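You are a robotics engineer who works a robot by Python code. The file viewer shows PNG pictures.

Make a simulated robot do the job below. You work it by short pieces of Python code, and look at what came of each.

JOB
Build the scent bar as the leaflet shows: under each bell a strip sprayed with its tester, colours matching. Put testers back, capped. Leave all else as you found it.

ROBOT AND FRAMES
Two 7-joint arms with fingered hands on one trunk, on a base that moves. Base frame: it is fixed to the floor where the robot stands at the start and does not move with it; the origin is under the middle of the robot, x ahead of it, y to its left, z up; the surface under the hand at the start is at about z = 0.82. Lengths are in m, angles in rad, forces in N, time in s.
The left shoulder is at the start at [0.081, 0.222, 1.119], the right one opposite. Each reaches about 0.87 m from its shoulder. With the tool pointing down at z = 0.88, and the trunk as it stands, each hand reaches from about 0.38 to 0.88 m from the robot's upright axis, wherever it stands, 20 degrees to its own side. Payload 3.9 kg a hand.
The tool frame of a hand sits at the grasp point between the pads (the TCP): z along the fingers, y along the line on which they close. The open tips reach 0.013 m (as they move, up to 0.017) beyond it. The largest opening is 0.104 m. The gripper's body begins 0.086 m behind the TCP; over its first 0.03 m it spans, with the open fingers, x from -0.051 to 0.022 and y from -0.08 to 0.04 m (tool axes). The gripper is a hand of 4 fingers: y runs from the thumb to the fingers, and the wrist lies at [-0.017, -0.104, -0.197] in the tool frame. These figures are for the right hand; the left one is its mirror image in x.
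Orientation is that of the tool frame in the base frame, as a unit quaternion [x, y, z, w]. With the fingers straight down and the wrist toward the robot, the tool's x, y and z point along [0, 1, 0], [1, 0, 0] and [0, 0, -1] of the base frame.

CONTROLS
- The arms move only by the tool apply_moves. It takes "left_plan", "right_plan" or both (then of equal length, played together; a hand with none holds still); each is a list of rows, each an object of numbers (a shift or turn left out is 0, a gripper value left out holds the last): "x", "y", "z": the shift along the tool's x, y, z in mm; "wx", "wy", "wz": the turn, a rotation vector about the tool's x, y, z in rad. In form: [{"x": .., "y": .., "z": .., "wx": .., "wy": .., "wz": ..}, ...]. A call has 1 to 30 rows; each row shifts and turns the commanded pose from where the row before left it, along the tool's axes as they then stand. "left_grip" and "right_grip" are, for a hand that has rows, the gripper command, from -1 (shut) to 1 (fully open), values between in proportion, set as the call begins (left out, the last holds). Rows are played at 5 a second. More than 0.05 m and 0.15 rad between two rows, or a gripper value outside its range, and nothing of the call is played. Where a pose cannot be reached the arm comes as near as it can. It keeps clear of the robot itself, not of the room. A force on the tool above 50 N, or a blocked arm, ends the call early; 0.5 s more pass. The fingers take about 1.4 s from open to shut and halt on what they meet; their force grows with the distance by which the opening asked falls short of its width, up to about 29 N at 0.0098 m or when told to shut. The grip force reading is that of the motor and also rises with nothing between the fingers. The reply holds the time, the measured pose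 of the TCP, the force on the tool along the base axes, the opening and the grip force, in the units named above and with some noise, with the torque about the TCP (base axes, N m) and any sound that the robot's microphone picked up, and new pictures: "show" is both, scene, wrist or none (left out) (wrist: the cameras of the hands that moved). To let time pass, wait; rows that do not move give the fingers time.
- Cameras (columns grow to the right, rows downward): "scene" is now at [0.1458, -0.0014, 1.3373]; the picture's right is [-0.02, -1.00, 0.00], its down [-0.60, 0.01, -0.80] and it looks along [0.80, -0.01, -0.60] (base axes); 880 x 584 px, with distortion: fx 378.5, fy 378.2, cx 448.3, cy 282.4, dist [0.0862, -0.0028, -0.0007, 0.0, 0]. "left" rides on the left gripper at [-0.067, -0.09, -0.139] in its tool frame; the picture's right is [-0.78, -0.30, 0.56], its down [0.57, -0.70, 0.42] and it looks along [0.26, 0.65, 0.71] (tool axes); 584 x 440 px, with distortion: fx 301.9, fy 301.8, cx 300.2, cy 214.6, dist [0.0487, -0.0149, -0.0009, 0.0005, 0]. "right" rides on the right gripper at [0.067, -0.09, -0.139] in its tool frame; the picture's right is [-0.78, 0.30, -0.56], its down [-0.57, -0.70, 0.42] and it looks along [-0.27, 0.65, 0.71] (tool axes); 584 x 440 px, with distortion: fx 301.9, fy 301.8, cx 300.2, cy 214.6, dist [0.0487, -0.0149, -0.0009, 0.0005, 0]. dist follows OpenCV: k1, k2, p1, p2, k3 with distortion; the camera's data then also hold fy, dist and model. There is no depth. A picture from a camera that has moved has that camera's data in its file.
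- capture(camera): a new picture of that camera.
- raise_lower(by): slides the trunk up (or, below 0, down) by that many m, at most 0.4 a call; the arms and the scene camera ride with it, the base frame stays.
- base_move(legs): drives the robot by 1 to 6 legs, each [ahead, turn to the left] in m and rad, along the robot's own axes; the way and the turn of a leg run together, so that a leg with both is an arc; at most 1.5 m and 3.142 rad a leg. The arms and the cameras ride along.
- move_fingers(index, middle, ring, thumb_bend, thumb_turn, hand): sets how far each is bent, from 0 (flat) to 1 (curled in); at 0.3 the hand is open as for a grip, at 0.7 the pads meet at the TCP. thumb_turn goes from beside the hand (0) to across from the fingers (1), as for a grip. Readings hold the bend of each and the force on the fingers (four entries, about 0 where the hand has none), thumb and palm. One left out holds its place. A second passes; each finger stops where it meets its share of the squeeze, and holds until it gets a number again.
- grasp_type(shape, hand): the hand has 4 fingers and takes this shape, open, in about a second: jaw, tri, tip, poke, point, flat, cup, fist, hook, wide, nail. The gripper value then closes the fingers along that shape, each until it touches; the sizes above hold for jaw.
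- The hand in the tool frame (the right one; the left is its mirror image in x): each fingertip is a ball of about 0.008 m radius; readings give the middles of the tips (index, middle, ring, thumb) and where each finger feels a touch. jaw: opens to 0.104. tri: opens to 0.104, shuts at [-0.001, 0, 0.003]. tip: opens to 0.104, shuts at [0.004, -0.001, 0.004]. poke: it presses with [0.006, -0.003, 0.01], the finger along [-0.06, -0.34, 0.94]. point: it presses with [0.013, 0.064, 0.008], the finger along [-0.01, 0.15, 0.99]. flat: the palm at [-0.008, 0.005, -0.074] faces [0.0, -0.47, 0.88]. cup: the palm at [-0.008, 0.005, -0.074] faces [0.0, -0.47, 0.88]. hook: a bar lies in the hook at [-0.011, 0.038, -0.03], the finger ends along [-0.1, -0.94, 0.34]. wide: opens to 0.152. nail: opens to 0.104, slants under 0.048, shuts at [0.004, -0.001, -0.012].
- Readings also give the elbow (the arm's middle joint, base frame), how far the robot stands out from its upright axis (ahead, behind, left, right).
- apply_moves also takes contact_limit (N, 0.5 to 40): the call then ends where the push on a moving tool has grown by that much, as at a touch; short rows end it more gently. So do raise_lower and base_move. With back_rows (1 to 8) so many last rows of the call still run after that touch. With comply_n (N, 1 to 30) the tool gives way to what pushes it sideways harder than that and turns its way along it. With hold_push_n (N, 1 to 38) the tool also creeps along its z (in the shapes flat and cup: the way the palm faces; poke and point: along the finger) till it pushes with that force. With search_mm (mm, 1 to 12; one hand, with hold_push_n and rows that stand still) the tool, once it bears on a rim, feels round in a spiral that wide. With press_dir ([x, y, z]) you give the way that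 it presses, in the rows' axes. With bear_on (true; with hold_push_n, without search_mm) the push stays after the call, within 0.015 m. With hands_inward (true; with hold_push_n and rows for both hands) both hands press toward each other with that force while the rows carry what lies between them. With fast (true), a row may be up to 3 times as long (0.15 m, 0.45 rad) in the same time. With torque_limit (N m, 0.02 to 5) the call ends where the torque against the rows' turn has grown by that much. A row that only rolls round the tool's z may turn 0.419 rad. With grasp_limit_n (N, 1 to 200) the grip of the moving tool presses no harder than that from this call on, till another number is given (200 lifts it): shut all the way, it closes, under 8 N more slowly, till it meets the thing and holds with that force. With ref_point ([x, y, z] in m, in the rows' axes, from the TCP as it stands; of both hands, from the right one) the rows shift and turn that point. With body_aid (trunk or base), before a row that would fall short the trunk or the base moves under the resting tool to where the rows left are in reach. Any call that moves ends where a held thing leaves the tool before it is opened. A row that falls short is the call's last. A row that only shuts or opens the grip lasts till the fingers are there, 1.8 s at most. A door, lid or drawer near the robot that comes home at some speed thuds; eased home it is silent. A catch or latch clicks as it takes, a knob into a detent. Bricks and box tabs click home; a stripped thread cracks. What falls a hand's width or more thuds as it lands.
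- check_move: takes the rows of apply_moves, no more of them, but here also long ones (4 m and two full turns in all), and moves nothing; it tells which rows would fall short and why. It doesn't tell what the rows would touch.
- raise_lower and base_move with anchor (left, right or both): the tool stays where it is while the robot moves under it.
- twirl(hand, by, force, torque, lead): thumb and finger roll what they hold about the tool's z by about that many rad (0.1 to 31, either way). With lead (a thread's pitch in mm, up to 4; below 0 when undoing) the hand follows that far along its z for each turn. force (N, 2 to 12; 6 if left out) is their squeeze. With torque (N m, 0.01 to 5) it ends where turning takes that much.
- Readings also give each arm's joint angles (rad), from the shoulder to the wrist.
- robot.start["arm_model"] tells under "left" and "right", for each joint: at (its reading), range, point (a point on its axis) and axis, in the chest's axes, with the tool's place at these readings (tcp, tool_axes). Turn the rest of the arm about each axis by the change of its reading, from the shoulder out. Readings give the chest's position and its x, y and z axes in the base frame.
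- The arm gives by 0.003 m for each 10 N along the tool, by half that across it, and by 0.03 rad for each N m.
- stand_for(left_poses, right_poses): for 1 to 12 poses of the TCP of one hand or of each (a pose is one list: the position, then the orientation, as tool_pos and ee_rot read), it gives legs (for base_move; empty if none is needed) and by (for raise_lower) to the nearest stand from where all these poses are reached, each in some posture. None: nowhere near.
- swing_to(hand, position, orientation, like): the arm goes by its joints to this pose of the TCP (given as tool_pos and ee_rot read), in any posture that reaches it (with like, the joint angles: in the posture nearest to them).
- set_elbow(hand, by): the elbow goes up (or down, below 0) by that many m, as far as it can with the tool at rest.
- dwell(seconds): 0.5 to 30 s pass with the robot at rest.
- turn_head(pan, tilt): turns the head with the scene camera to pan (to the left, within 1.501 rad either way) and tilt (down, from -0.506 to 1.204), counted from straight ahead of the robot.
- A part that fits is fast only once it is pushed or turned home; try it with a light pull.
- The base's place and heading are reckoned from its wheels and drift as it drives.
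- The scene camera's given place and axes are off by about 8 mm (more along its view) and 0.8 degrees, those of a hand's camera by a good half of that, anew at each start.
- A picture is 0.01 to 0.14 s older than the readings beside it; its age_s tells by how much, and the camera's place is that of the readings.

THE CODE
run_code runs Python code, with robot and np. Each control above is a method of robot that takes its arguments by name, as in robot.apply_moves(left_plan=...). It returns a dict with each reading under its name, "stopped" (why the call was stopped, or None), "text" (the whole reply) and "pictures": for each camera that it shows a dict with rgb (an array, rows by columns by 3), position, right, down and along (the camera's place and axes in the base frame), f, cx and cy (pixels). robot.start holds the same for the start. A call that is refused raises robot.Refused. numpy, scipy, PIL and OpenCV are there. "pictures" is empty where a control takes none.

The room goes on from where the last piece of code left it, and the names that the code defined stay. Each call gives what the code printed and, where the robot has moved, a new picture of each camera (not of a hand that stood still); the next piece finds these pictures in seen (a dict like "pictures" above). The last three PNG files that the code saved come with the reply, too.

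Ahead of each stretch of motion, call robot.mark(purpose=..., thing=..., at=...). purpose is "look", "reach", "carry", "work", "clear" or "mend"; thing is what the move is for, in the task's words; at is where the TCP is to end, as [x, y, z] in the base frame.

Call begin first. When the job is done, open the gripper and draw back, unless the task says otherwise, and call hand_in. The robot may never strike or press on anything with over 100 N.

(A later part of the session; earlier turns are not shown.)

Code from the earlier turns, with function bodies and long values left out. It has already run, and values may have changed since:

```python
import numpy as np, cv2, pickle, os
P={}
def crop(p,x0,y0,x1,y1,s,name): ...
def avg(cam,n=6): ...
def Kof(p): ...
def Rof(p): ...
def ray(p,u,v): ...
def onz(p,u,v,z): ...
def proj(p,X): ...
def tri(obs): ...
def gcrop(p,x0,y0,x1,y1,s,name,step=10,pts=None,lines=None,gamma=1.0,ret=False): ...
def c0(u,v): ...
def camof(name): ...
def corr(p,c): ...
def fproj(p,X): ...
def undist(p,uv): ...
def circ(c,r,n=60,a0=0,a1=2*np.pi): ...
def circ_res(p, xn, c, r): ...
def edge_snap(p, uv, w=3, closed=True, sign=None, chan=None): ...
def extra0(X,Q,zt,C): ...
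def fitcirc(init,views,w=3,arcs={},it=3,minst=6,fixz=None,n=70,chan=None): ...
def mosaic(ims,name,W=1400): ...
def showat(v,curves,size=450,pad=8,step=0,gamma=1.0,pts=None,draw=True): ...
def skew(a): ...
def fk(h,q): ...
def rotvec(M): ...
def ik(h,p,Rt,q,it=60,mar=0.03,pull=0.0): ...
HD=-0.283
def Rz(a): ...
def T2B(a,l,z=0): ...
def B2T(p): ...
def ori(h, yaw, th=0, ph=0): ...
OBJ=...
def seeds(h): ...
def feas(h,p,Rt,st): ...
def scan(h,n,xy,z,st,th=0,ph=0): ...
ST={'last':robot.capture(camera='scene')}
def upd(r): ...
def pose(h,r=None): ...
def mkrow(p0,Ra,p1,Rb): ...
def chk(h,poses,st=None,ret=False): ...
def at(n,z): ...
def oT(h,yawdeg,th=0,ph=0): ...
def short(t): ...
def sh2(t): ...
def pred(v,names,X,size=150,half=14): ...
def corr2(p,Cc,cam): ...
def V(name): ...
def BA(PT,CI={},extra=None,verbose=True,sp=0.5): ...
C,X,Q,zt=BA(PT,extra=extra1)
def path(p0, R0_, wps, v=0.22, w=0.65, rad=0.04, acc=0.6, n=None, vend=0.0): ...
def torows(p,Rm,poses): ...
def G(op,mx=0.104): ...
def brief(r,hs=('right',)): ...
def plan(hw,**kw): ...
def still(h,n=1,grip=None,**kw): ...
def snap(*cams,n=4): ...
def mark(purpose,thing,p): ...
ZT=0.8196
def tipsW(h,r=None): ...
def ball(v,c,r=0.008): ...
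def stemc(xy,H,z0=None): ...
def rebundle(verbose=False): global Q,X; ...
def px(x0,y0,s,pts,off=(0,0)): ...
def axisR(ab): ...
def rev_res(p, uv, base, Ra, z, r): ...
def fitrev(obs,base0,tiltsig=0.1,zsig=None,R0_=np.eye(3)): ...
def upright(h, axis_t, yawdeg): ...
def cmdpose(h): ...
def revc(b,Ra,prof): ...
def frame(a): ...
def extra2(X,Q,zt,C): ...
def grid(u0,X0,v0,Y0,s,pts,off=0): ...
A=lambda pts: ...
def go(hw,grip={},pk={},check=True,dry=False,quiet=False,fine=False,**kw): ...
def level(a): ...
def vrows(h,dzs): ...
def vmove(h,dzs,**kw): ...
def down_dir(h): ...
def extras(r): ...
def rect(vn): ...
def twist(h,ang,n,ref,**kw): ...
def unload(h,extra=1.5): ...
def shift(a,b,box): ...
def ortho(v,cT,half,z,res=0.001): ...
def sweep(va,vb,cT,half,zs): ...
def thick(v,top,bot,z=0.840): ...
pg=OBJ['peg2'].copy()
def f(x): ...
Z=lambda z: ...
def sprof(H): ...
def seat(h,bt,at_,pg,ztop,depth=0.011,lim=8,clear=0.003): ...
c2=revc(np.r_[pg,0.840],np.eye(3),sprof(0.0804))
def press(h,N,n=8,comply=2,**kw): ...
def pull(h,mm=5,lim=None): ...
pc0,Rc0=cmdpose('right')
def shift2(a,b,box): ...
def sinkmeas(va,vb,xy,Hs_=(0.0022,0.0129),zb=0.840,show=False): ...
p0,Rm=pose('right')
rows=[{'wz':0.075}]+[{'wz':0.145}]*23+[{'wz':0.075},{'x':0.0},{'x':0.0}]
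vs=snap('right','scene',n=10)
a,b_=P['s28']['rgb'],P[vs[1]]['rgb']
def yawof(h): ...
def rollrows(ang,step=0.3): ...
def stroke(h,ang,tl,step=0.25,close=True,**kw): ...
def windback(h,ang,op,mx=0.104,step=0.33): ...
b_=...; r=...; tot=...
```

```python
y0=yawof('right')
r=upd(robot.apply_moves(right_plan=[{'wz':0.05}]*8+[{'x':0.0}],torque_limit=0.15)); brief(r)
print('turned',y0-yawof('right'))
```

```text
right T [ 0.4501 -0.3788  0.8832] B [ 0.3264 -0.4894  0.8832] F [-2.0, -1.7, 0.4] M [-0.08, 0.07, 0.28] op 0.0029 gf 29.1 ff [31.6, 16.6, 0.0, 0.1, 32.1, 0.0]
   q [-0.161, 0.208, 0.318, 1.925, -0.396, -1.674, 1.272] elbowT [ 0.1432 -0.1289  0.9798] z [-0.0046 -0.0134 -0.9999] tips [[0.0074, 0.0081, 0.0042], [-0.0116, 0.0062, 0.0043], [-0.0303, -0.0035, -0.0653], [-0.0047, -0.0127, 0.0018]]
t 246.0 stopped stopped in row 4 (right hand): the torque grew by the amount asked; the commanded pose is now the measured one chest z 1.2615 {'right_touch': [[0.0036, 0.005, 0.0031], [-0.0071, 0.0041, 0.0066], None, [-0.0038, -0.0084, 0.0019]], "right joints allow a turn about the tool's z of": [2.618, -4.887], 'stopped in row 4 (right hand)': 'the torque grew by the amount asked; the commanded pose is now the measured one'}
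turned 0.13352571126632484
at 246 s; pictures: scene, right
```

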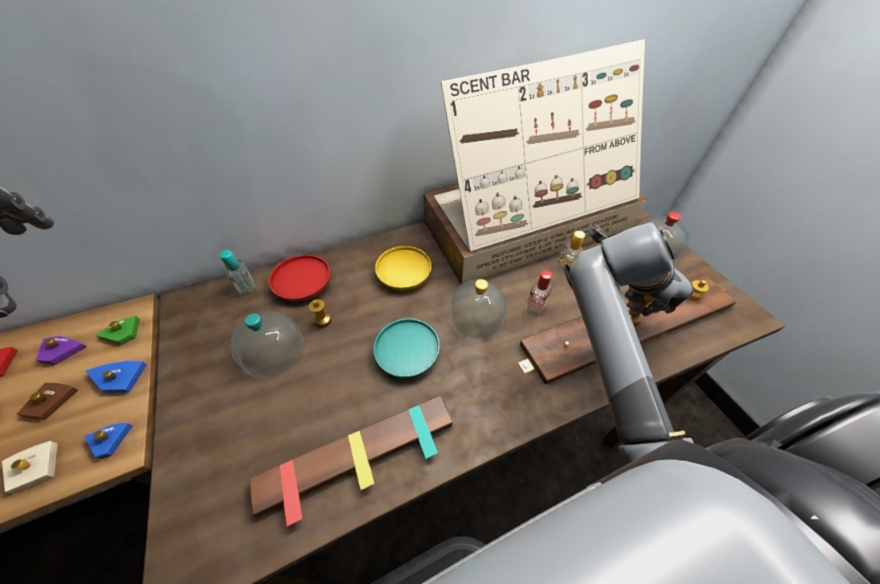

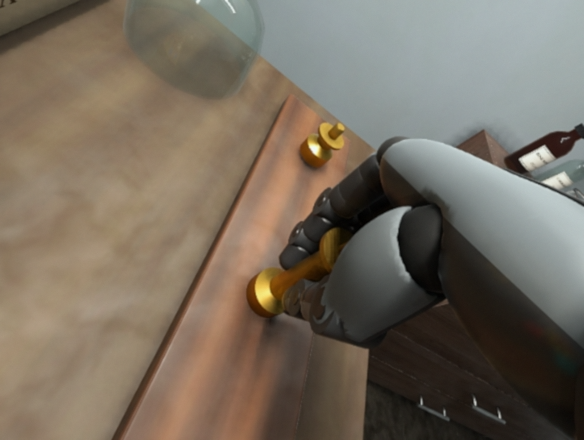

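```python
AX={'peg2':np.array([0.3262,-0.4887]),'peg3':np.array([0.2832,-0.6335])}
p,Rm=pose('right')
tg=np.r_[AX['peg3'],0.8655]
for y0,y1 in [(45,-150),(35,-140),(25,-135)]:
    print(y0,y1,sh2(chk('right',[(p+[0,0,0.075],Rm),(tg+[0,0,0.09],oT('right',-20)),(tg+[0,0,0.04],oT('right',y0)),(tg,oT('right',y0))]+[(tg,oT('right',y)) for y in np.linspace(y0,y1,8)[1:]]+[(tg,oT('right',y)) for y in np.linspace(y1,y0,8)[1:]])))
```

```text
45 -150 ok
35 -140 ok
25 -135 ok
at 246 s; pictures: scene
```

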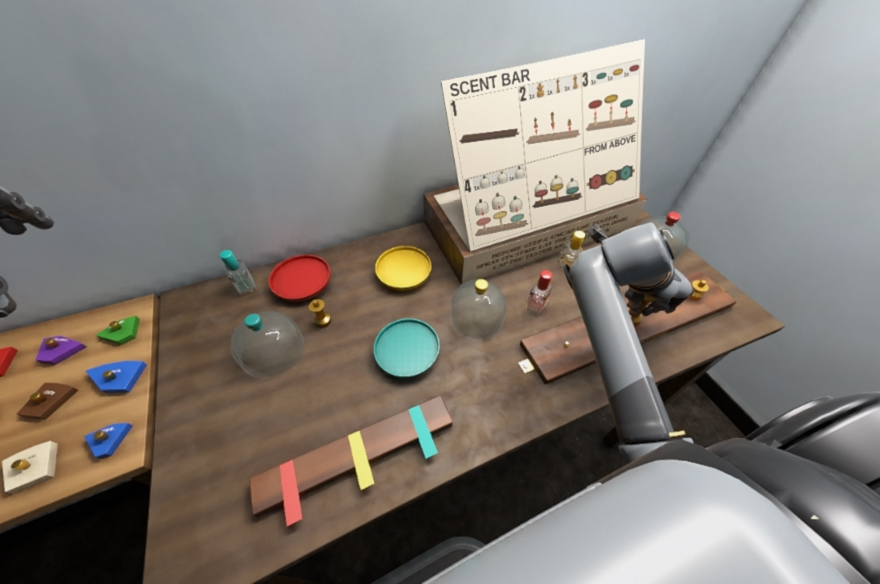

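```python
mark('reach','short stem, to screw it home',tg)
r=still('right',1,grip=G(0.05))
p,Rm=pose('right')
r=go({'right':[(p+[0,0,0.085],Rm),(tg+[0,0,0.095],oT('right',0)),(tg+[0,0,0.045],oT('right',40)),(tg,oT('right',40))]},pk=dict(rad=0.025,w=0.72))
vs=snap('right')
mark('work','screw the short stem home',tg)
t,r=stroke('right',3.25,0.13); tot=t
print(r['right_fingertips'],r.get('right_touch'))
mosaic([showat(vs[0],revc(np.r_[pose('right',P[vs[0]]['state'])[0][:2],0.8425],np.eye(3),sprof(0.030)),680,pad=15,step=10,gamma=0.7)],'a.png')
```

```text
right T [ 0.4501 -0.3791  0.8822] B [ 0.3263 -0.4897  0.8822] F [0.4, -0.1, -0.4] M [0.01, -0.02, 0.01] op 0.0489 gf 0.0 ff [0.0, 0.0, 0.0, 0.1, 0.0, 0.0]
   q [-0.155, 0.206, 0.319, 1.923, -0.398, -1.681, 1.278] elbowT [ 0.1446 -0.129   0.9817] z [-0.0042 -0.0114 -0.9999] tips [[0.0098, 0.0333, 0.0042], [-0.0108, 0.0335, 0.0042], [-0.0294, -0.0068, -0.0542], [-0.0005, -0.0341, 0.0034]]
t 248.2 stopped None chest z 1.2615 {'left_mean force': [-0.12, -0.05, 0.05], 'right_mean force': [-0.45, -0.31, 0.16], "right joints allow a turn about the tool's z of": [2.618, -4.887]}
22 rows
right T [ 0.4489 -0.5304  0.8652] B [ 0.2829 -0.6346  0.8652] F [0.4, -0.7, 0.0] M [0.01, -0.01, -0.02] op 0.0489 gf 0.1 ff [0.1, 0.1, 0.0, 0.0, 0.1, 0.0]
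   q [0.047, 0.983, 0.555, 0.883, 1.396, -1.559, -1.531] elbowT [ 0.2012 -0.3098  1.1157] z [-0.0011 -0.0017 -1.    ] tips [[0.0098, 0.0333, 0.0042], [-0.0108, 0.0335, 0.0042], [-0.0294, -0.0068, -0.0542], [-0.0005, -0.0341, 0.0034]]
t 253.0 stopped None chest z 1.2612 {"right joints allow a turn about the tool's z of": [3.84, -0.175]}
views ['r31']
turned 3.25 [ 0.2816 -0.6294  0.8642] [-0.3, 7.3, 0.8] [-0.08, 0.57, 0.0] [14.9, 17.8, 0.0, 0.0, 29.5, 0.0] 258.5 
[]
[[0.0079, 0.0131, 0.0028], [-0.0116, 0.0128, 0.0037], [-0.0298, -0.0051, -0.0645], [-0.0006, -0.016, 0.0016]] [[0.0073, 0.0112, 0.0045], [-0.007, 0.0102, 0.012], None, [0.0004, -0.013, -0.0056]]
at 258 s; pictures: scene, right, a.png
```

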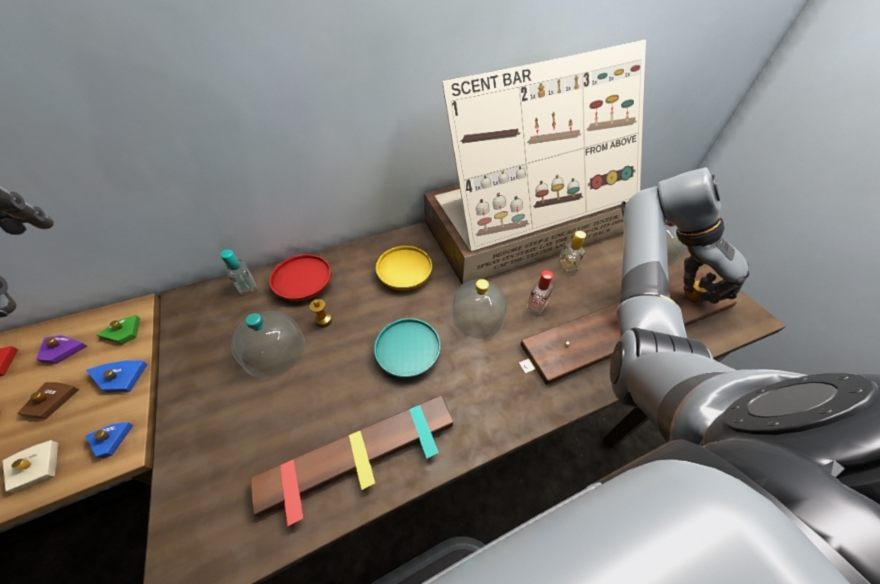

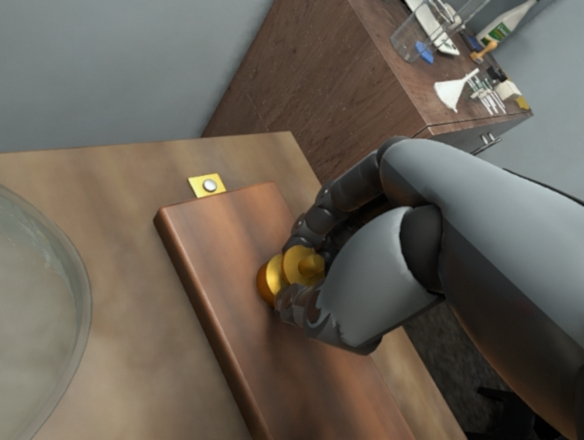

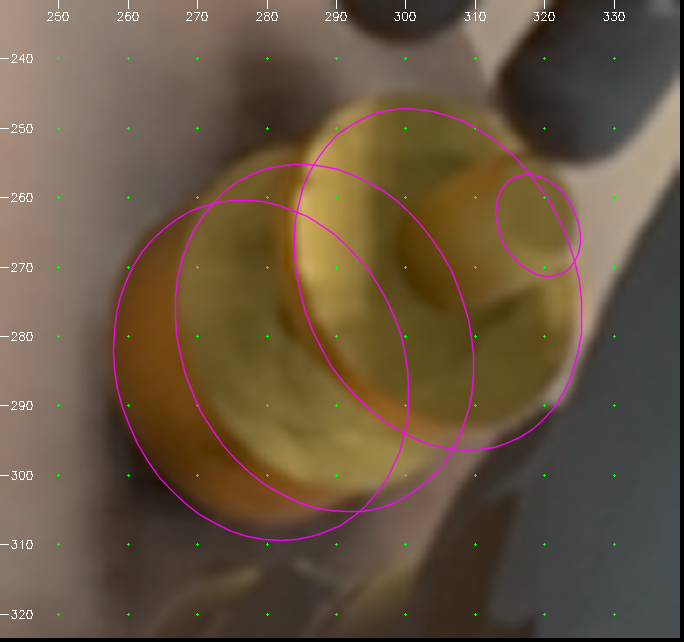

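```python
def windback(h,ang,op,mx=0.104,step=0.33,shift_=None,nopen=2):
    rows=[{'x':0.0} for _ in range(nopen)]+rollrows(-ang,step)
    if shift_ is not None: rows[nopen-1]=dict(zip('xyz',map(float,pose(h)[1].T@np.array(shift_)*1000)))
    r=upd(robot.apply_moves(**{h+'_plan':rows,h+'_grip':G(op,mx)}))
    print('back',pose(h)[0],r[h+'_ft_force'],r['t'],r['stopped']); return r
def stroke(h,ang,tl,step=0.25,close=True,gl=None,**kw):
    if close: r=upd(robot.apply_moves(**{h+'_plan':[{'x':0.0}],h+'_grip':-1},**({'grasp_limit_n':gl} if gl else {})))
    y0=yawof(h)
    r=upd(robot.apply_moves(**{h+'_plan':rollrows(ang,step)},torque_limit=tl,**kw))
    t=(y0-yawof(h)+0.5)%(2*np.pi)-0.5
    print('turned',round(t,2),pose(h)[0],r[h+'_ft_force'],r[h+'_torque'],r[h+'_finger forces'],r['t'],(r['stopped'] or '')[:90]); extras(r) if not r['stopped'] else None
    return t,r
a=P['s20']['rgb']
for i in range(5):
    mark('reach','new grip on the short stem',pose('right')[0])
    r=windback('right',t,0.04,shift_=[-0.0005,0.002,0] if i==0 else None,nopen=3)
    b_=avg('scene',6)['rgb']; print('total',tot,'sink mm',(shift(a,b_,(683,288,698,302))[0]-shift(a,b_,(520,335,550,383))[0])@np.array([-0.268,0.303])/0.1637)
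    mark('work','screw the short stem home',pose('right')[0])
    t,r=stroke('right',3.25,0.13,gl=16); tot+=t
    if r['stopped']: break
print(tot)
```

```text
back [ 0.2818 -0.6324  0.8652] [0.4, -0.7, 0.6] 263.5 None
total 3.249225104883739 sink mm 0.3558657887545106
turned 3.25 [ 0.282  -0.6318  0.864 ] [5.3, -2.4, -0.3] [-0.06, 0.23, 0.04] [6.2, 7.0, 0.1, 0.0, 15.4, 0.0] 268.7 
[]
back [ 0.2824 -0.6303  0.8648] [-0.2, -0.1, -0.4] 273.5 None
total 6.501797650990692 sink mm 1.9969520215463172
turned 3.26 [ 0.2834 -0.6337  0.8636] [3.9, -5.0, -0.5] [-0.07, 0.23, 0.03] [7.8, 7.9, 0.1, 0.0, 16.1, 0.1] 278.3 
[]
back [ 0.2824 -0.6311  0.8648] [0.9, -0.1, 0.3] 283.0 None
total 9.757077775889215 sink mm 1.6900206875501314
turned 3.25 [ 0.2829 -0.6323  0.8637] [2.6, -3.0, -0.1] [-0.07, 0.18, 0.04] [12.9, 7.3, 0.1, 0.0, 17.8, 0.0] 287.6 
[]
back [ 0.2842 -0.6326  0.8642] [-0.3, 0.0, 0.4] 292.3 None
total 13.007940841658606 sink mm 2.1025586793398063
turned 1.26 [ 0.2837 -0.6322  0.8643] [2.9, -0.6, 0.0] [-0.17, -0.11, 0.09] [7.0, 9.4, 0.1, 0.1, 12.4, 0.1] 296.1 stopped in row 7 (right hand): the torque grew by the amount asked; the commanded pose is 
14.270705655408882
at 296 s; pictures: scene, right
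```

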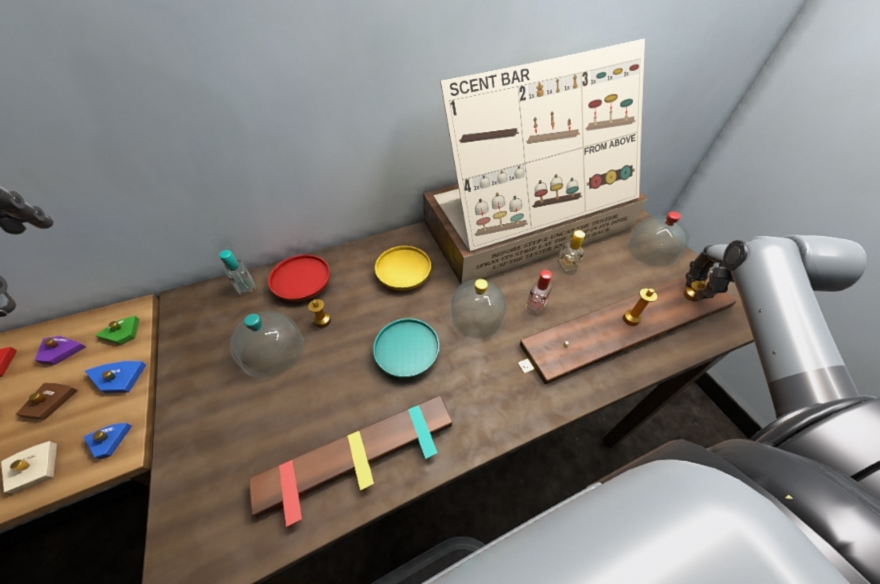

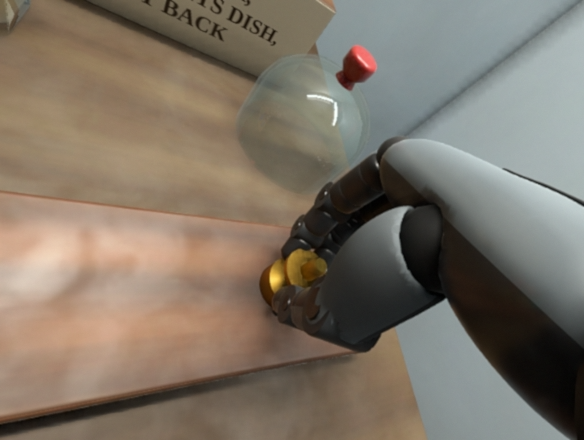

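```python
def snug(h,tl=0.2,n=10,step=0.05,**kw):
    y0=yawof(h)
    r=upd(robot.apply_moves(**{h+'_plan':[{'x':0.0}]*2+[{'wz':step}]*n},torque_limit=tl,**kw))
    print('snug',round((y0-yawof(h)+np.pi)%(2*np.pi)-np.pi,3),r[h+'_ft_force'],r[h+'_torque'],r[h+'_finger forces'],(r['stopped'] or '')[:70]); extras(r) if not r['stopped'] else None; return r
r=snug('right',0.2,right_grip=-1,grasp_limit_n=200)
```

```text
snug 0.146 [0.1, 1.2, 0.7] [-0.42, -0.32, 0.28] [15.9, 19.2, 0.0, 0.0, 29.3, 0.1] stopped in row 6 (right hand): the torque grew by the amount asked; th
at 298 s; pictures: scene, right
```

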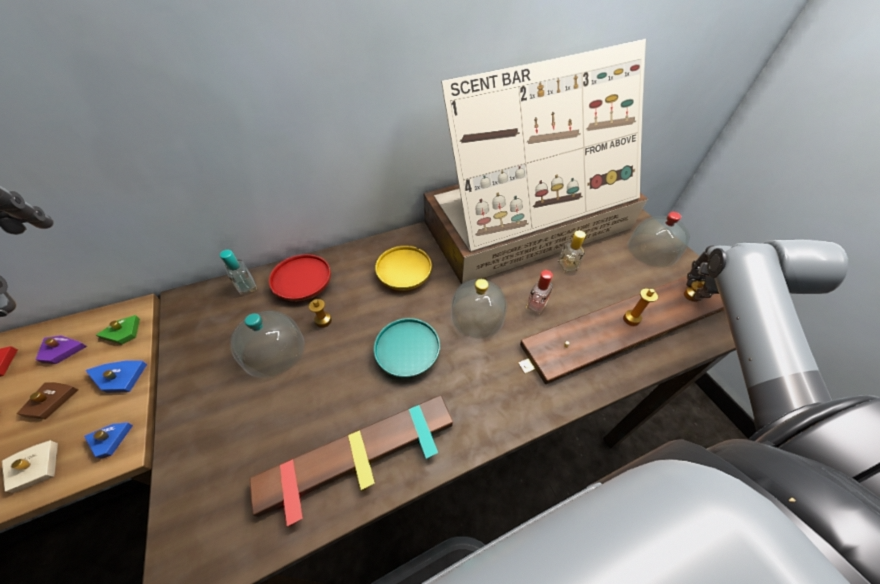

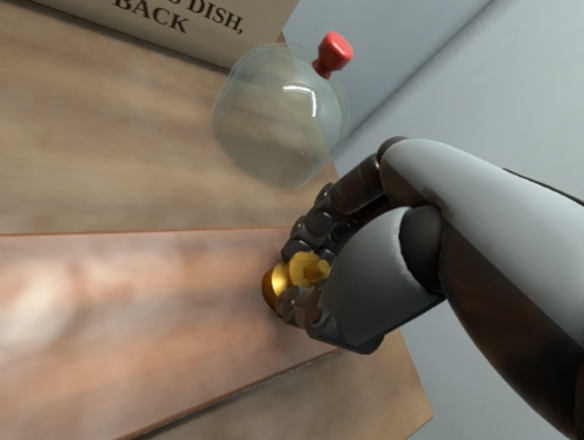

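```python
AX['peg3']=np.array([0.2832,-0.6321]); AX['peg1']=OBJ['peg1']+[0.001,0.002]
p,Rm=pose('right')
cT=B2T(ST['last']['chest position']); hd=ST['last']['robot x, y, heading'][2]-HD; print(cT,hd)
pre=[(p+[0,0,0.11],Rm),(at('med',0.97),oT('right',20)),(at('med',0.855),oT('right',20)),(at('med',0.98),oT('right',20))]
tg=np.r_[AX['peg1'],0.874]
for cz in [1.26,1.32]:
    st=(cT[0],cT[1],hd,cz)
    for y0,y1 in [(150,-30),(120,-60),(100,-90),(90,-120),(60,-150),(170,20)]:
        seq=pre+[(tg+[0,0,0.1],oT('right',min(y0,70))),(tg+[0,0,0.04],oT('right',y0)),(tg,oT('right',y0))]+[(tg,oT('right',y)) for y in np.linspace(y0,y1,11)[1:]]+[(tg,oT('right',y)) for y in np.linspace(y1,y0,11)[1:]]
        print(cz,y0,y1,chk('right',seq,st)[:200])
```

```text
[0.0923 0.1616 1.261 ] 0.004999999999999949
1.26 150 -30 every row is in reach
1.26 120 -60 every row is in reach
1.26 100 -90 every row is in reach
1.26 90 -120 every row is in reach
1.26 60 -150 right hand would fall short: row 16, 17, 18 (row 16: the arm would meet the robot's body; short by 0.0 m and 0.087 rad; another posture of the arm reaches the last pose; with body_aid the robot looks 
1.26 170 20 every row is in reach
1.32 150 -30 every row is in reach
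1.32 120 -60 every row is in reach
1.32 100 -90 every row is in reach
1.32 90 -120 every row is in reach
1.32 60 -150 right hand would fall short: row 17, 18 (row 17: the arm would meet the robot's body; short by 0.0 m and 0.175 rad; another posture of the arm reaches the last pose; with body_aid the robot looks for 
1.32 170 20 every row is in reach
at 298 s; pictures: scene
```

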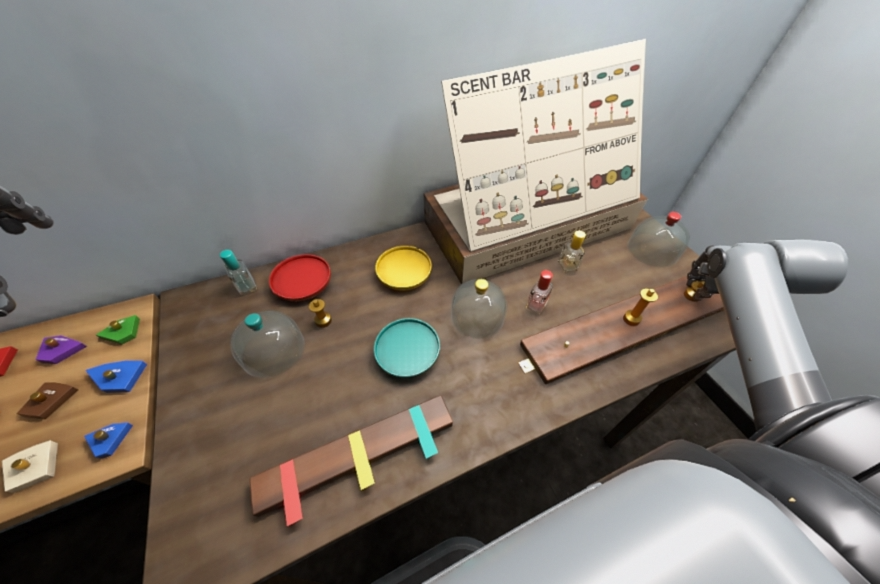

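```python
mark('reach','medium stem',at('med',0.852))
r=still('right',1,grip=G(0.052))
p,Rm=pose('right'); Rg=oT('right',20)
r=go({'right':[(p+[0,0,0.11],Rm),(T2B(0.50,-0.3,0.99),None),(T2B(0.66,0.08,0.975),Rg),(at('med',0.915),Rg)]},pk=dict(rad=0.06))
vs=snap('scene','right')
c2=revc(at('med',ZT),np.eye(3),sprof(0.055))
mosaic([showat(vs[1],c2,680,pad=15,step=10,gamma=0.7),showat(vs[0],revc(np.r_[OBJ['peg3'],0.840],np.eye(3),sprof(0.030)),350,pad=6,step=5,gamma=0.6),showat(vs[0],revc(np.r_[OBJ['peg2'],0.840],np.eye(3),sprof(0.080)),500,pad=6,step=5,gamma=0.6)],'a.png',1600)
```

```text
right T [ 0.4483 -0.5272  0.8639] B [ 0.2833 -0.6314  0.8639] F [-0.2, -0.4, 0.3] M [0.01, 0.03, 0.02] op 0.0517 gf 0.1 ff [0.1, 0.0, 0.1, 0.0, 0.0, 0.1]
   q [-0.272, 0.539, 0.621, 1.644, 0.501, -1.049, 0.171] elbowT [ 0.1054 -0.2243  1.0282] z [ 0.0184 -0.0195 -0.9996] tips [[0.0098, 0.0342, 0.0044], [-0.0109, 0.0345, 0.0042], [-0.03, -0.0069, -0.0541], [0.0005, -0.0348, 0.0023]]
t 299.4 stopped None chest z 1.2609 {'left_mean force': [-0.03, 0.18, -0.12], 'right_mean force': [0.62, 0.53, -0.25], "right joints allow a turn about the tool's z of": [2.618, -1.745]}
22 rows
right T [0.6969 0.171  0.9163] B [ 0.7169 -0.0304  0.9163] F [0.5, -0.2, -1.1] M [0.0, 0.02, -0.01] op 0.0519 gf 0.0 ff [0.0, 0.1, 0.1, 0.0, 0.0, 0.0]
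   q [0.524, 0.204, -0.674, 1.614, 0.19, -1.288, 0.522] elbowT [ 0.336  -0.0841  1.0228] z [-0.0028 -0.0001 -1.    ] tips [[0.0098, 0.0342, 0.0044], [-0.0109, 0.0345, 0.0042], [-0.03, -0.0069, -0.0541], [0.0005, -0.0348, 0.0023]]
t 304.2 stopped None chest z 1.2609 {"right joints allow a turn about the tool's z of": [1.222, -1.92]}
views ['s32', 'r32']
at 304 s; pictures: scene, right, a.png
```

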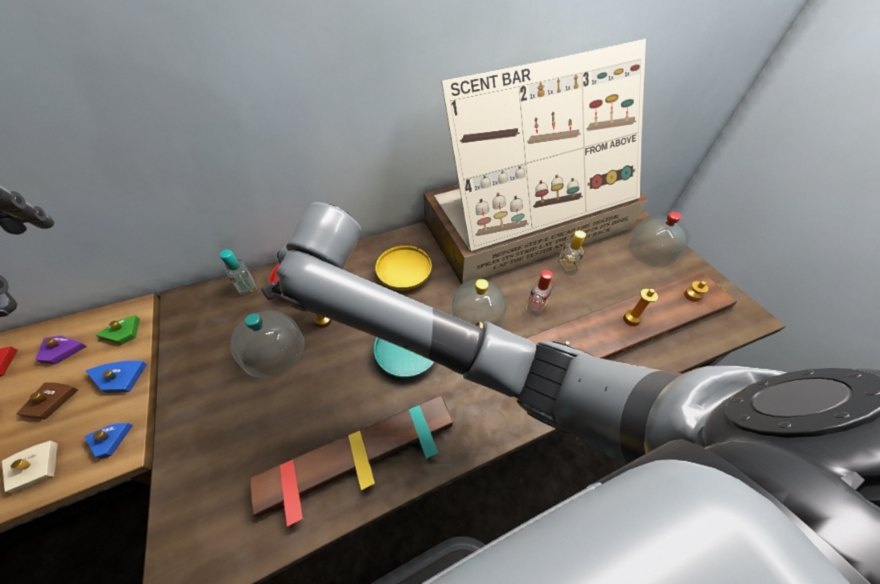

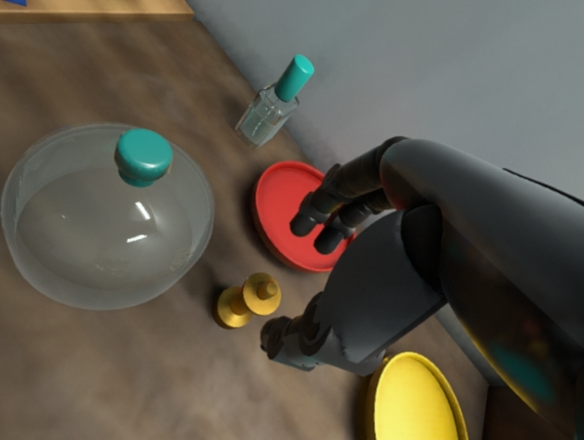

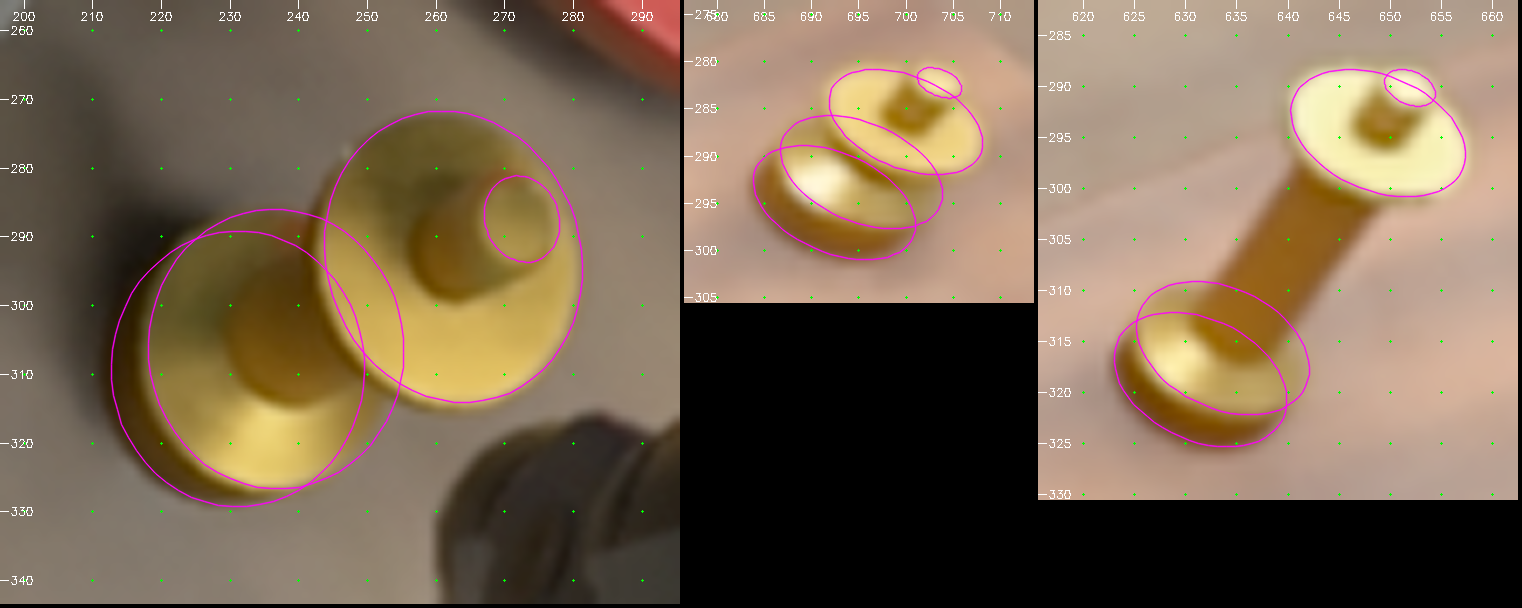

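```python
tg=at('med',0.8526)-Rg@np.array([-0.0012,0.0,0])
r=go({'right':[(tg,Rg)]},pk=dict(v=0.1,acc=0.3))
r=still('right',1,grip=-1,grasp_limit_n=14)
vs=snap('right')
p,Rm=pose('right'); bt=Rm.T@(at('med',ZT)-p); at_=Rm.T@np.array([0,0,1.]); print(bt)
mosaic([showat(vs[0],c2,680,pad=15,step=10,gamma=0.6)],'a.png')
```

```text
6 rows
right T [0.697  0.1736 0.8523] B [ 0.7178 -0.0279  0.8523] F [0.1, 1.2, -0.7] M [0.0, 0.03, 0.01] op 0.0519 gf 0.0 ff [0.0, 0.0, 0.1, 0.0, 0.0, 0.1]
   q [0.489, 0.216, -0.745, 1.494, 0.162, -1.122, 0.565] elbowT [ 0.3243 -0.0886  1.0218] z [-0.0015  0.0014 -1.    ] tips [[0.0098, 0.0342, 0.0044], [-0.0109, 0.0345, 0.0042], [-0.03, -0.0069, -0.0541], [0.0005, -0.0348, 0.0023]]
t 305.8 stopped None chest z 1.2608 {"right joints allow a turn about the tool's z of": [1.047, -1.745]}
right T [0.6967 0.1733 0.8526] B [ 0.7174 -0.0281  0.8526] F [-0.5, 1.0, 0.0] M [0.03, 0.0, -0.02] op 0.0069 gf 8.9 ff [4.0, 0.8, 0.0, 0.0, 5.1, 0.0]
   q [0.489, 0.216, -0.744, 1.494, 0.162, -1.122, 0.567] elbowT [ 0.3243 -0.0886  1.0218] z [-0.0015  0.0014 -1.    ] tips [[0.0085, 0.0091, 0.0044], [-0.0112, 0.0059, 0.0023], [-0.0304, -0.0068, -0.0575], [0.0001, -0.0165, 0.0035]]
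t 308.5 stopped None chest z 1.2608 {'left_mean force': [0.09, 0.18, -0.1], 'right_mean force': [-0.08, 0.14, 0.12], 'right_touch': [[0.004, 0.0049, 0.0053], [-0.0049, 0.0019, 0.0034], None, [-0.0012, -0.0095, 0.003]], "right joints allow a turn about the tool's z of": [1.047, -1.745]}
views ['r33']
[-0.0016 -0.002   0.033 ]
at 308 s; pictures: scene, right, a.png
```

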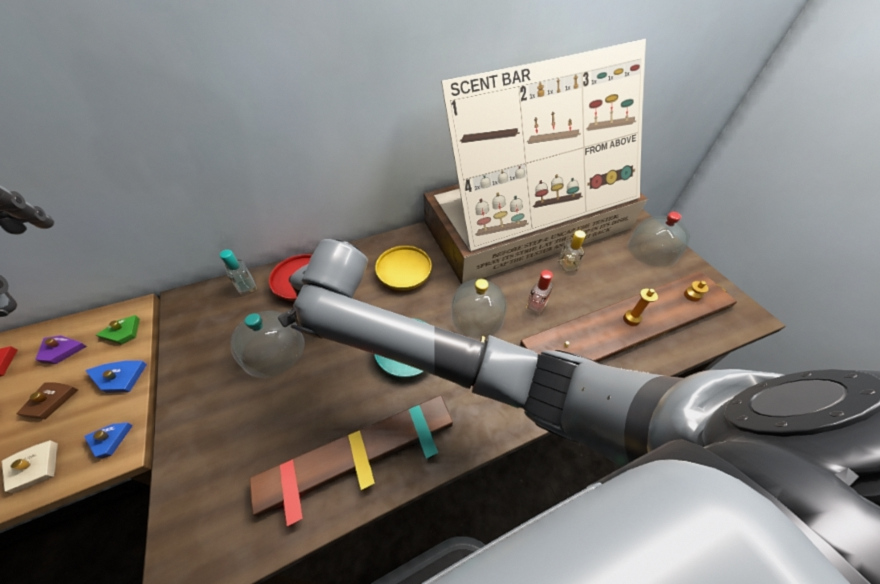

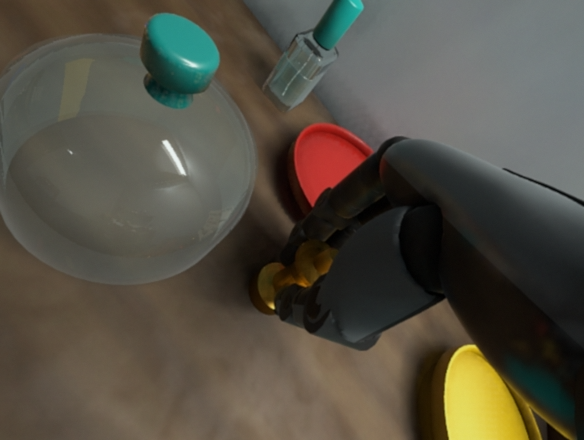

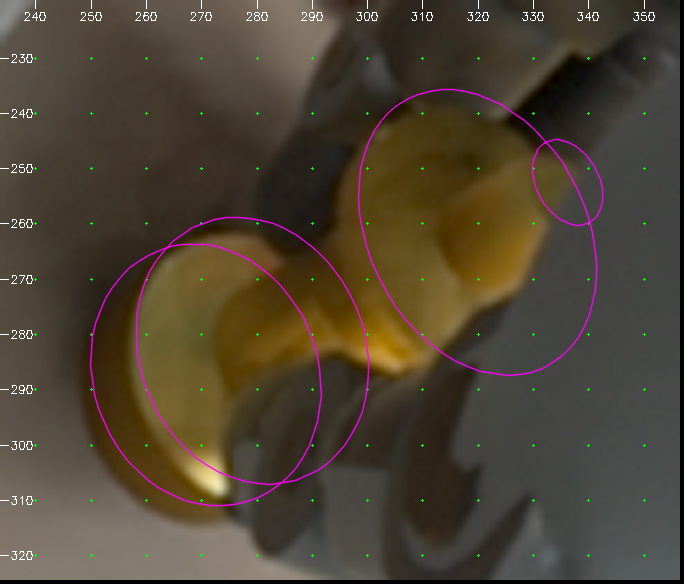

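```python
pg=OBJ['peg1'].copy(); Rg=upright('right',at_,55)
tg=np.r_[pg,0.868]-Rg@bt
mark('carry','medium stem to the left peg',np.r_[pg,0.844]-Rg@bt)
r=go({'right':[(p+[0,0,0.06],Rm),(T2B(0.62,0.08,0.975),None),(T2B(0.48,-0.12,0.985),Rg),(tg+[0,0,0.05],Rg),(tg,Rg)]},pk=dict(rad=0.05))
vs=snap('right','scene',n=8)
p,Rm=pose('right'); c2=revc(p+Rm@bt,frame(Rm@at_),sprof(0.055))+[circ(X['peg1'],.004),circ(X['peg1']-[0,0,.0108],.004)]
mosaic([showat(vs[0],c2,800,pad=15,step=10,gamma=0.6),showat(vs[1],c2,580,pad=10,step=5,gamma=0.6),showat(vs[0],c2,800,pad=15,step=5,gamma=0.6,draw=False),showat(vs[1],c2,580,pad=10,step=5,gamma=0.6,draw=False)],'a.png')
```

```text
16 rows
right T [ 0.4496 -0.2274  0.9011] B [ 0.3682 -0.3439  0.9011] F [0.9, -0.8, -1.3] M [0.0, 0.02, -0.02] op 0.0044 gf 13.9 ff [10.6, 4.5, 0.0, 0.0, 12.7, 0.0]
   q [-0.48, 0.71, 0.391, 2.182, 1.367, -1.415, -0.918] elbowT [ 0.0576 -0.2564  1.0666] z [-0.0027  0.0035 -1.    ] tips [[0.0085, 0.0091, 0.0044], [-0.0106, 0.004, 0.0026], [-0.0306, -0.0051, -0.0635], [-0.0007, -0.0157, 0.0014]]
t 312.7 stopped None chest z 1.2607 {'right_touch': [[0.0052, 0.0053, 0.0041], [-0.0067, 0.001, 0.0037], None, [-0.0013, -0.0085, 0.0021]], "right joints allow a turn about the tool's z of": [2.443, -2.967]}
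views ['r34', 's34']
at 313 s; pictures: scene, right, a.png
```

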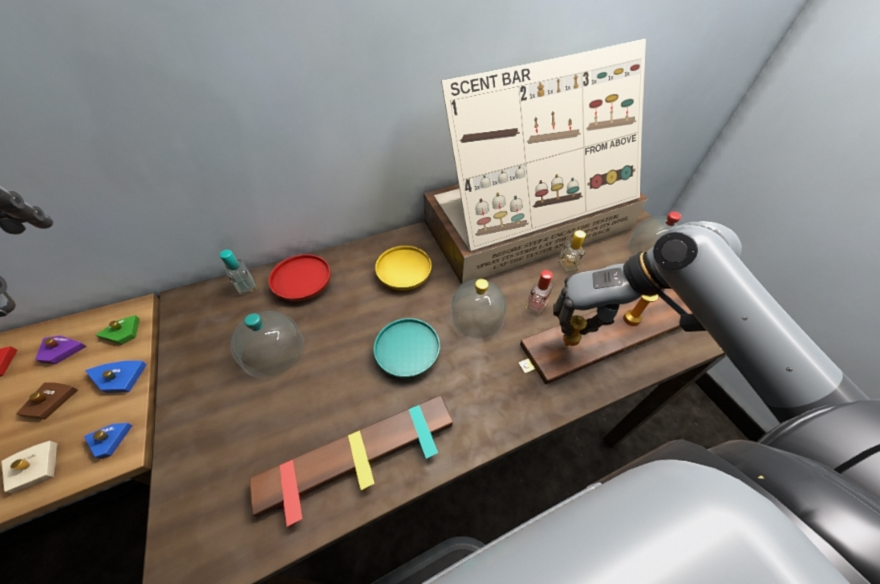

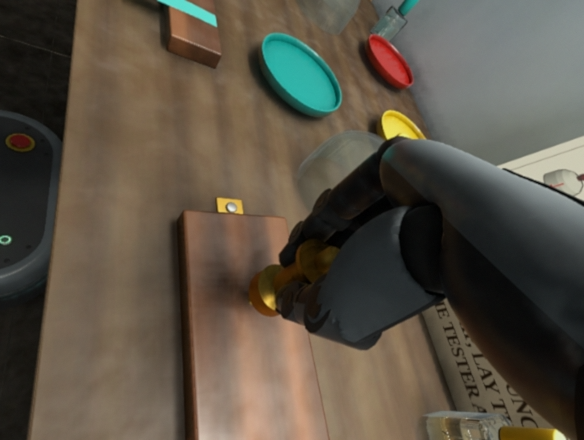

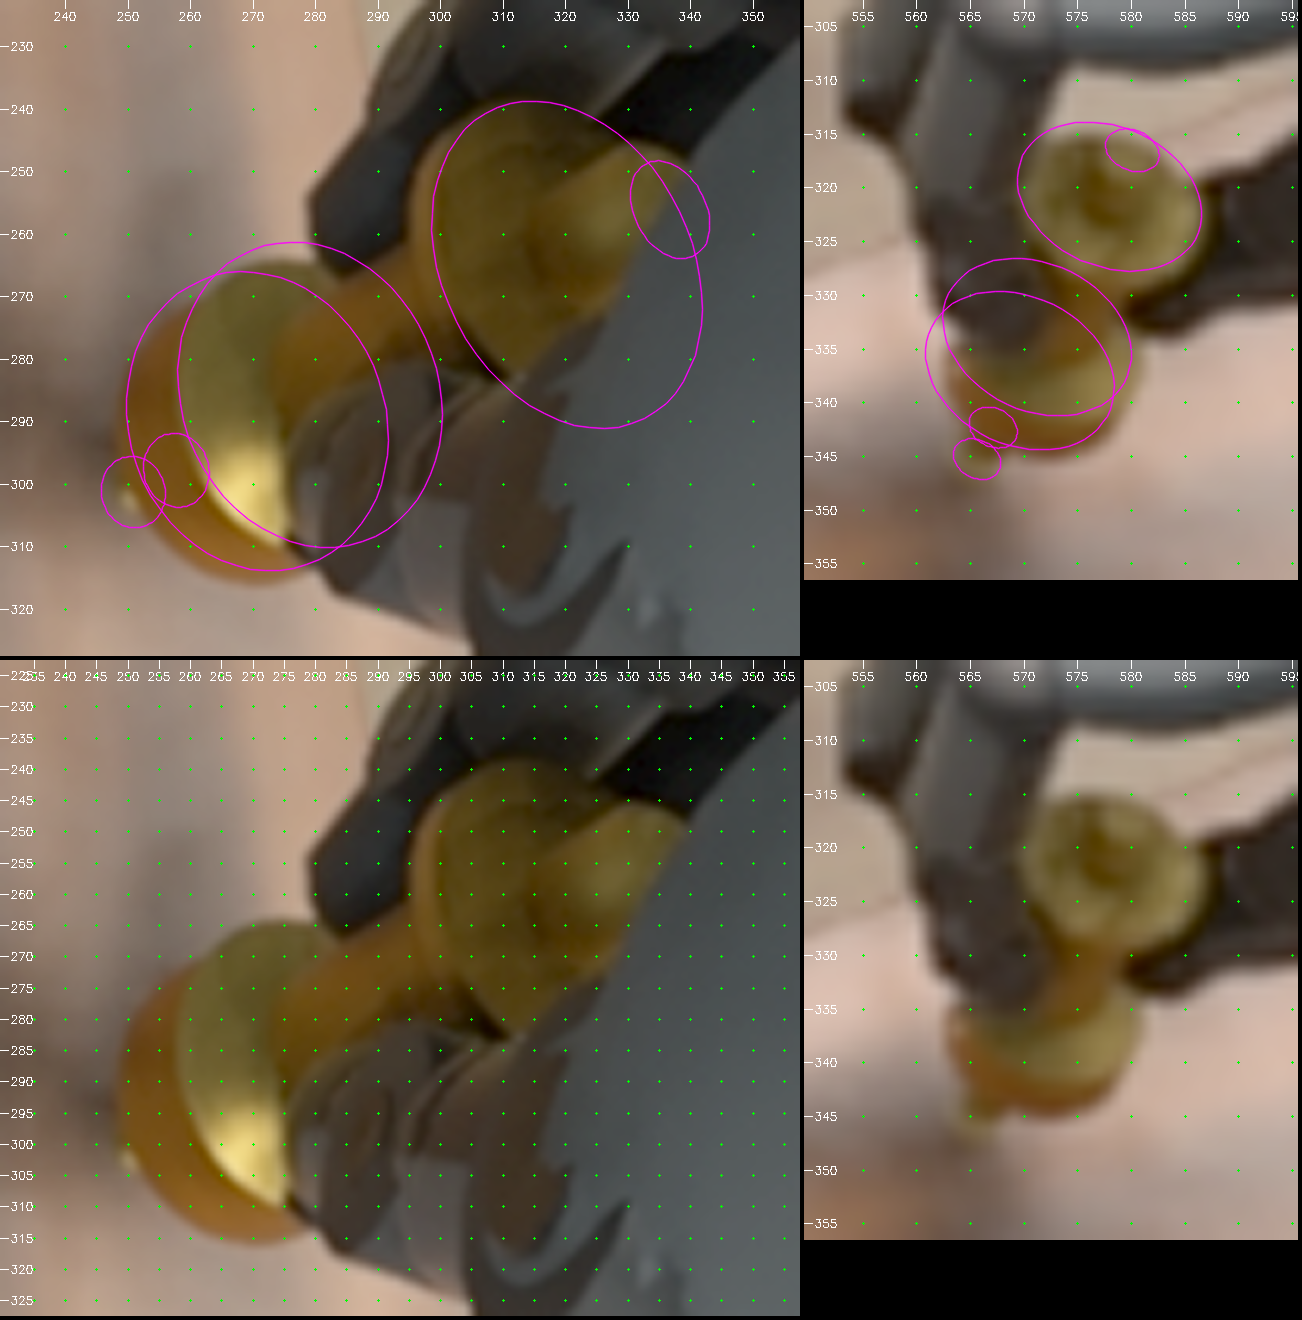

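```python
ob=[('r34',[(248.3,292),(250.5,281),(255,274.5),(251,303),(256,310.5),(263,315),(271,316.3)],.0022,.0153),('r34',[(257.8,284),(260,273),(266,266),(274,264),(260,296),(266,305),(274,310.3)],.0129,.0151),('r34',[(298.8,257),(301,245),(308,238.7),(301.5,269),(309,281)],.055,.014),
('s34',[(562.8,338),(565,342.3),(569,344.8),(573,345.3),(577.5,343.5)],.0022,.0153),('s34',[(565,336.5),(568,340.3),(573,342),(578.5,340.7),(581.2,336)],.0129,.0151),('s34',[(570,321),(573,316.2),(578,314.9),(584,318),(586.8,323),(585,327),(580,328.7),(573,326.5)],.055,.014)]
b,Ra=fitrev(ob,p+Rm@bt); print(p+Rm@bt,pg)
bt=Rm.T@(b-p); at_=Rm.T@Ra[:,2]; print(bt,at_)
r=seat('right',bt,at_,pg,0.8504,depth=0.006,lim=7)
```

```text
base [ 0.3656 -0.3479  0.8684] axis [0.0365 0.0404 0.9985] rms px 0.56 sd [0.0003 0.0002 0.0005 0.0047 0.0056]
[ 0.3676 -0.3463  0.8681] [ 0.3674 -0.3472]
[-0.0017 -0.0045  0.0327] [ 0.013   0.0539 -0.9985]
above [ 0.3678 -0.3479  0.8546] axis [-0.0067  0.0057  1.    ] [-0.5, -1.6, -1.6]
after [ 0.3676 -0.3467  0.8444] axis [-0.0049  0.0093  0.9999] [1.2, 0.5, -0.9] [-0.07, -0.01, 0.04] stopped in row 11 (right hand)
["stopped in row 11 (right hand): the force on the tool changed by as much as was asked; the commanded pose now lies on the row's line, as far along as the tool got"]
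at 316 s; pictures: scene, right
```

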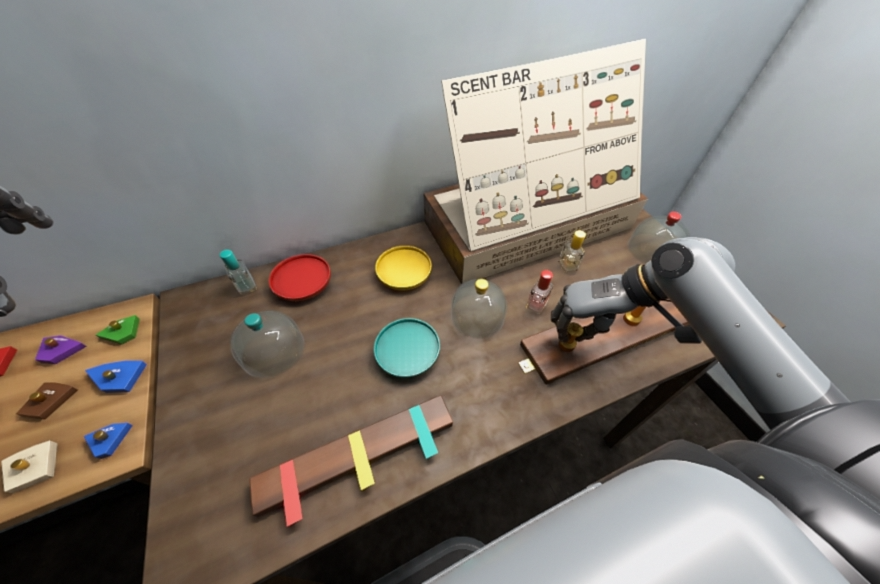

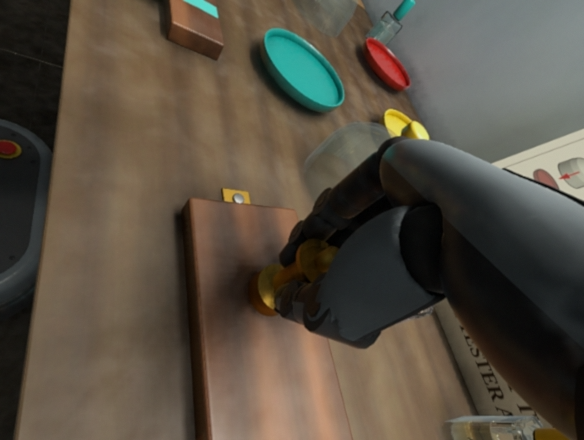

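```python
p,Rm=pose('right'); mark('work','screw the medium stem home',p)
y0=yawof('right')
r=twist('right',-2.1,15,bt,hold_push_n=6,press_dir=down_dir('right'),torque_limit=0.2)
tot=(y0-yawof('right'))%(2*np.pi); print(tot)
p,Rm=pose('right'); print('foot',p+Rm@bt)
tg=np.r_[AX['peg1'],0.874]
seq=[(tg,oT('right',y)) for y in np.linspace(-55,135,9)]
print(chk('right',seq+seq[::-1]+seq)[:250])
```

```text
right T [ 0.4491 -0.2311  0.8767] B [ 0.3667 -0.3473  0.8767] F [-3.6, 8.2, 4.3] M [0.06, -0.03, 0.04] op 0.0048 gf 14.1 ff [8.8, 4.1, 0.0, 0.1, 16.6, 0.0]
   q [-0.41, -0.164, 0.033, 2.204, -0.658, -1.372, 0.901] elbowT [ 0.076  -0.009   0.9872] z [ 0.0032 -0.0439 -0.999 ] tips [[0.0074, 0.0072, 0.003], [-0.0106, 0.004, 0.0026], [-0.0306, -0.0051, -0.0635], [-0.0017, -0.0168, 0.0026]]
t 320.1 stopped None chest z 1.2612 {'right_touch': [[0.0043, 0.0027, 0.0031], [-0.0073, 0.0, 0.0028], None, [-0.0009, -0.011, 0.0025]], "right joints allow a turn about the tool's z of": [0.0, -5.061]}
2.1019643627067577
foot [ 0.3645 -0.3445  0.8439]
every row is in reach
at 320 s; pictures: scene, right
```

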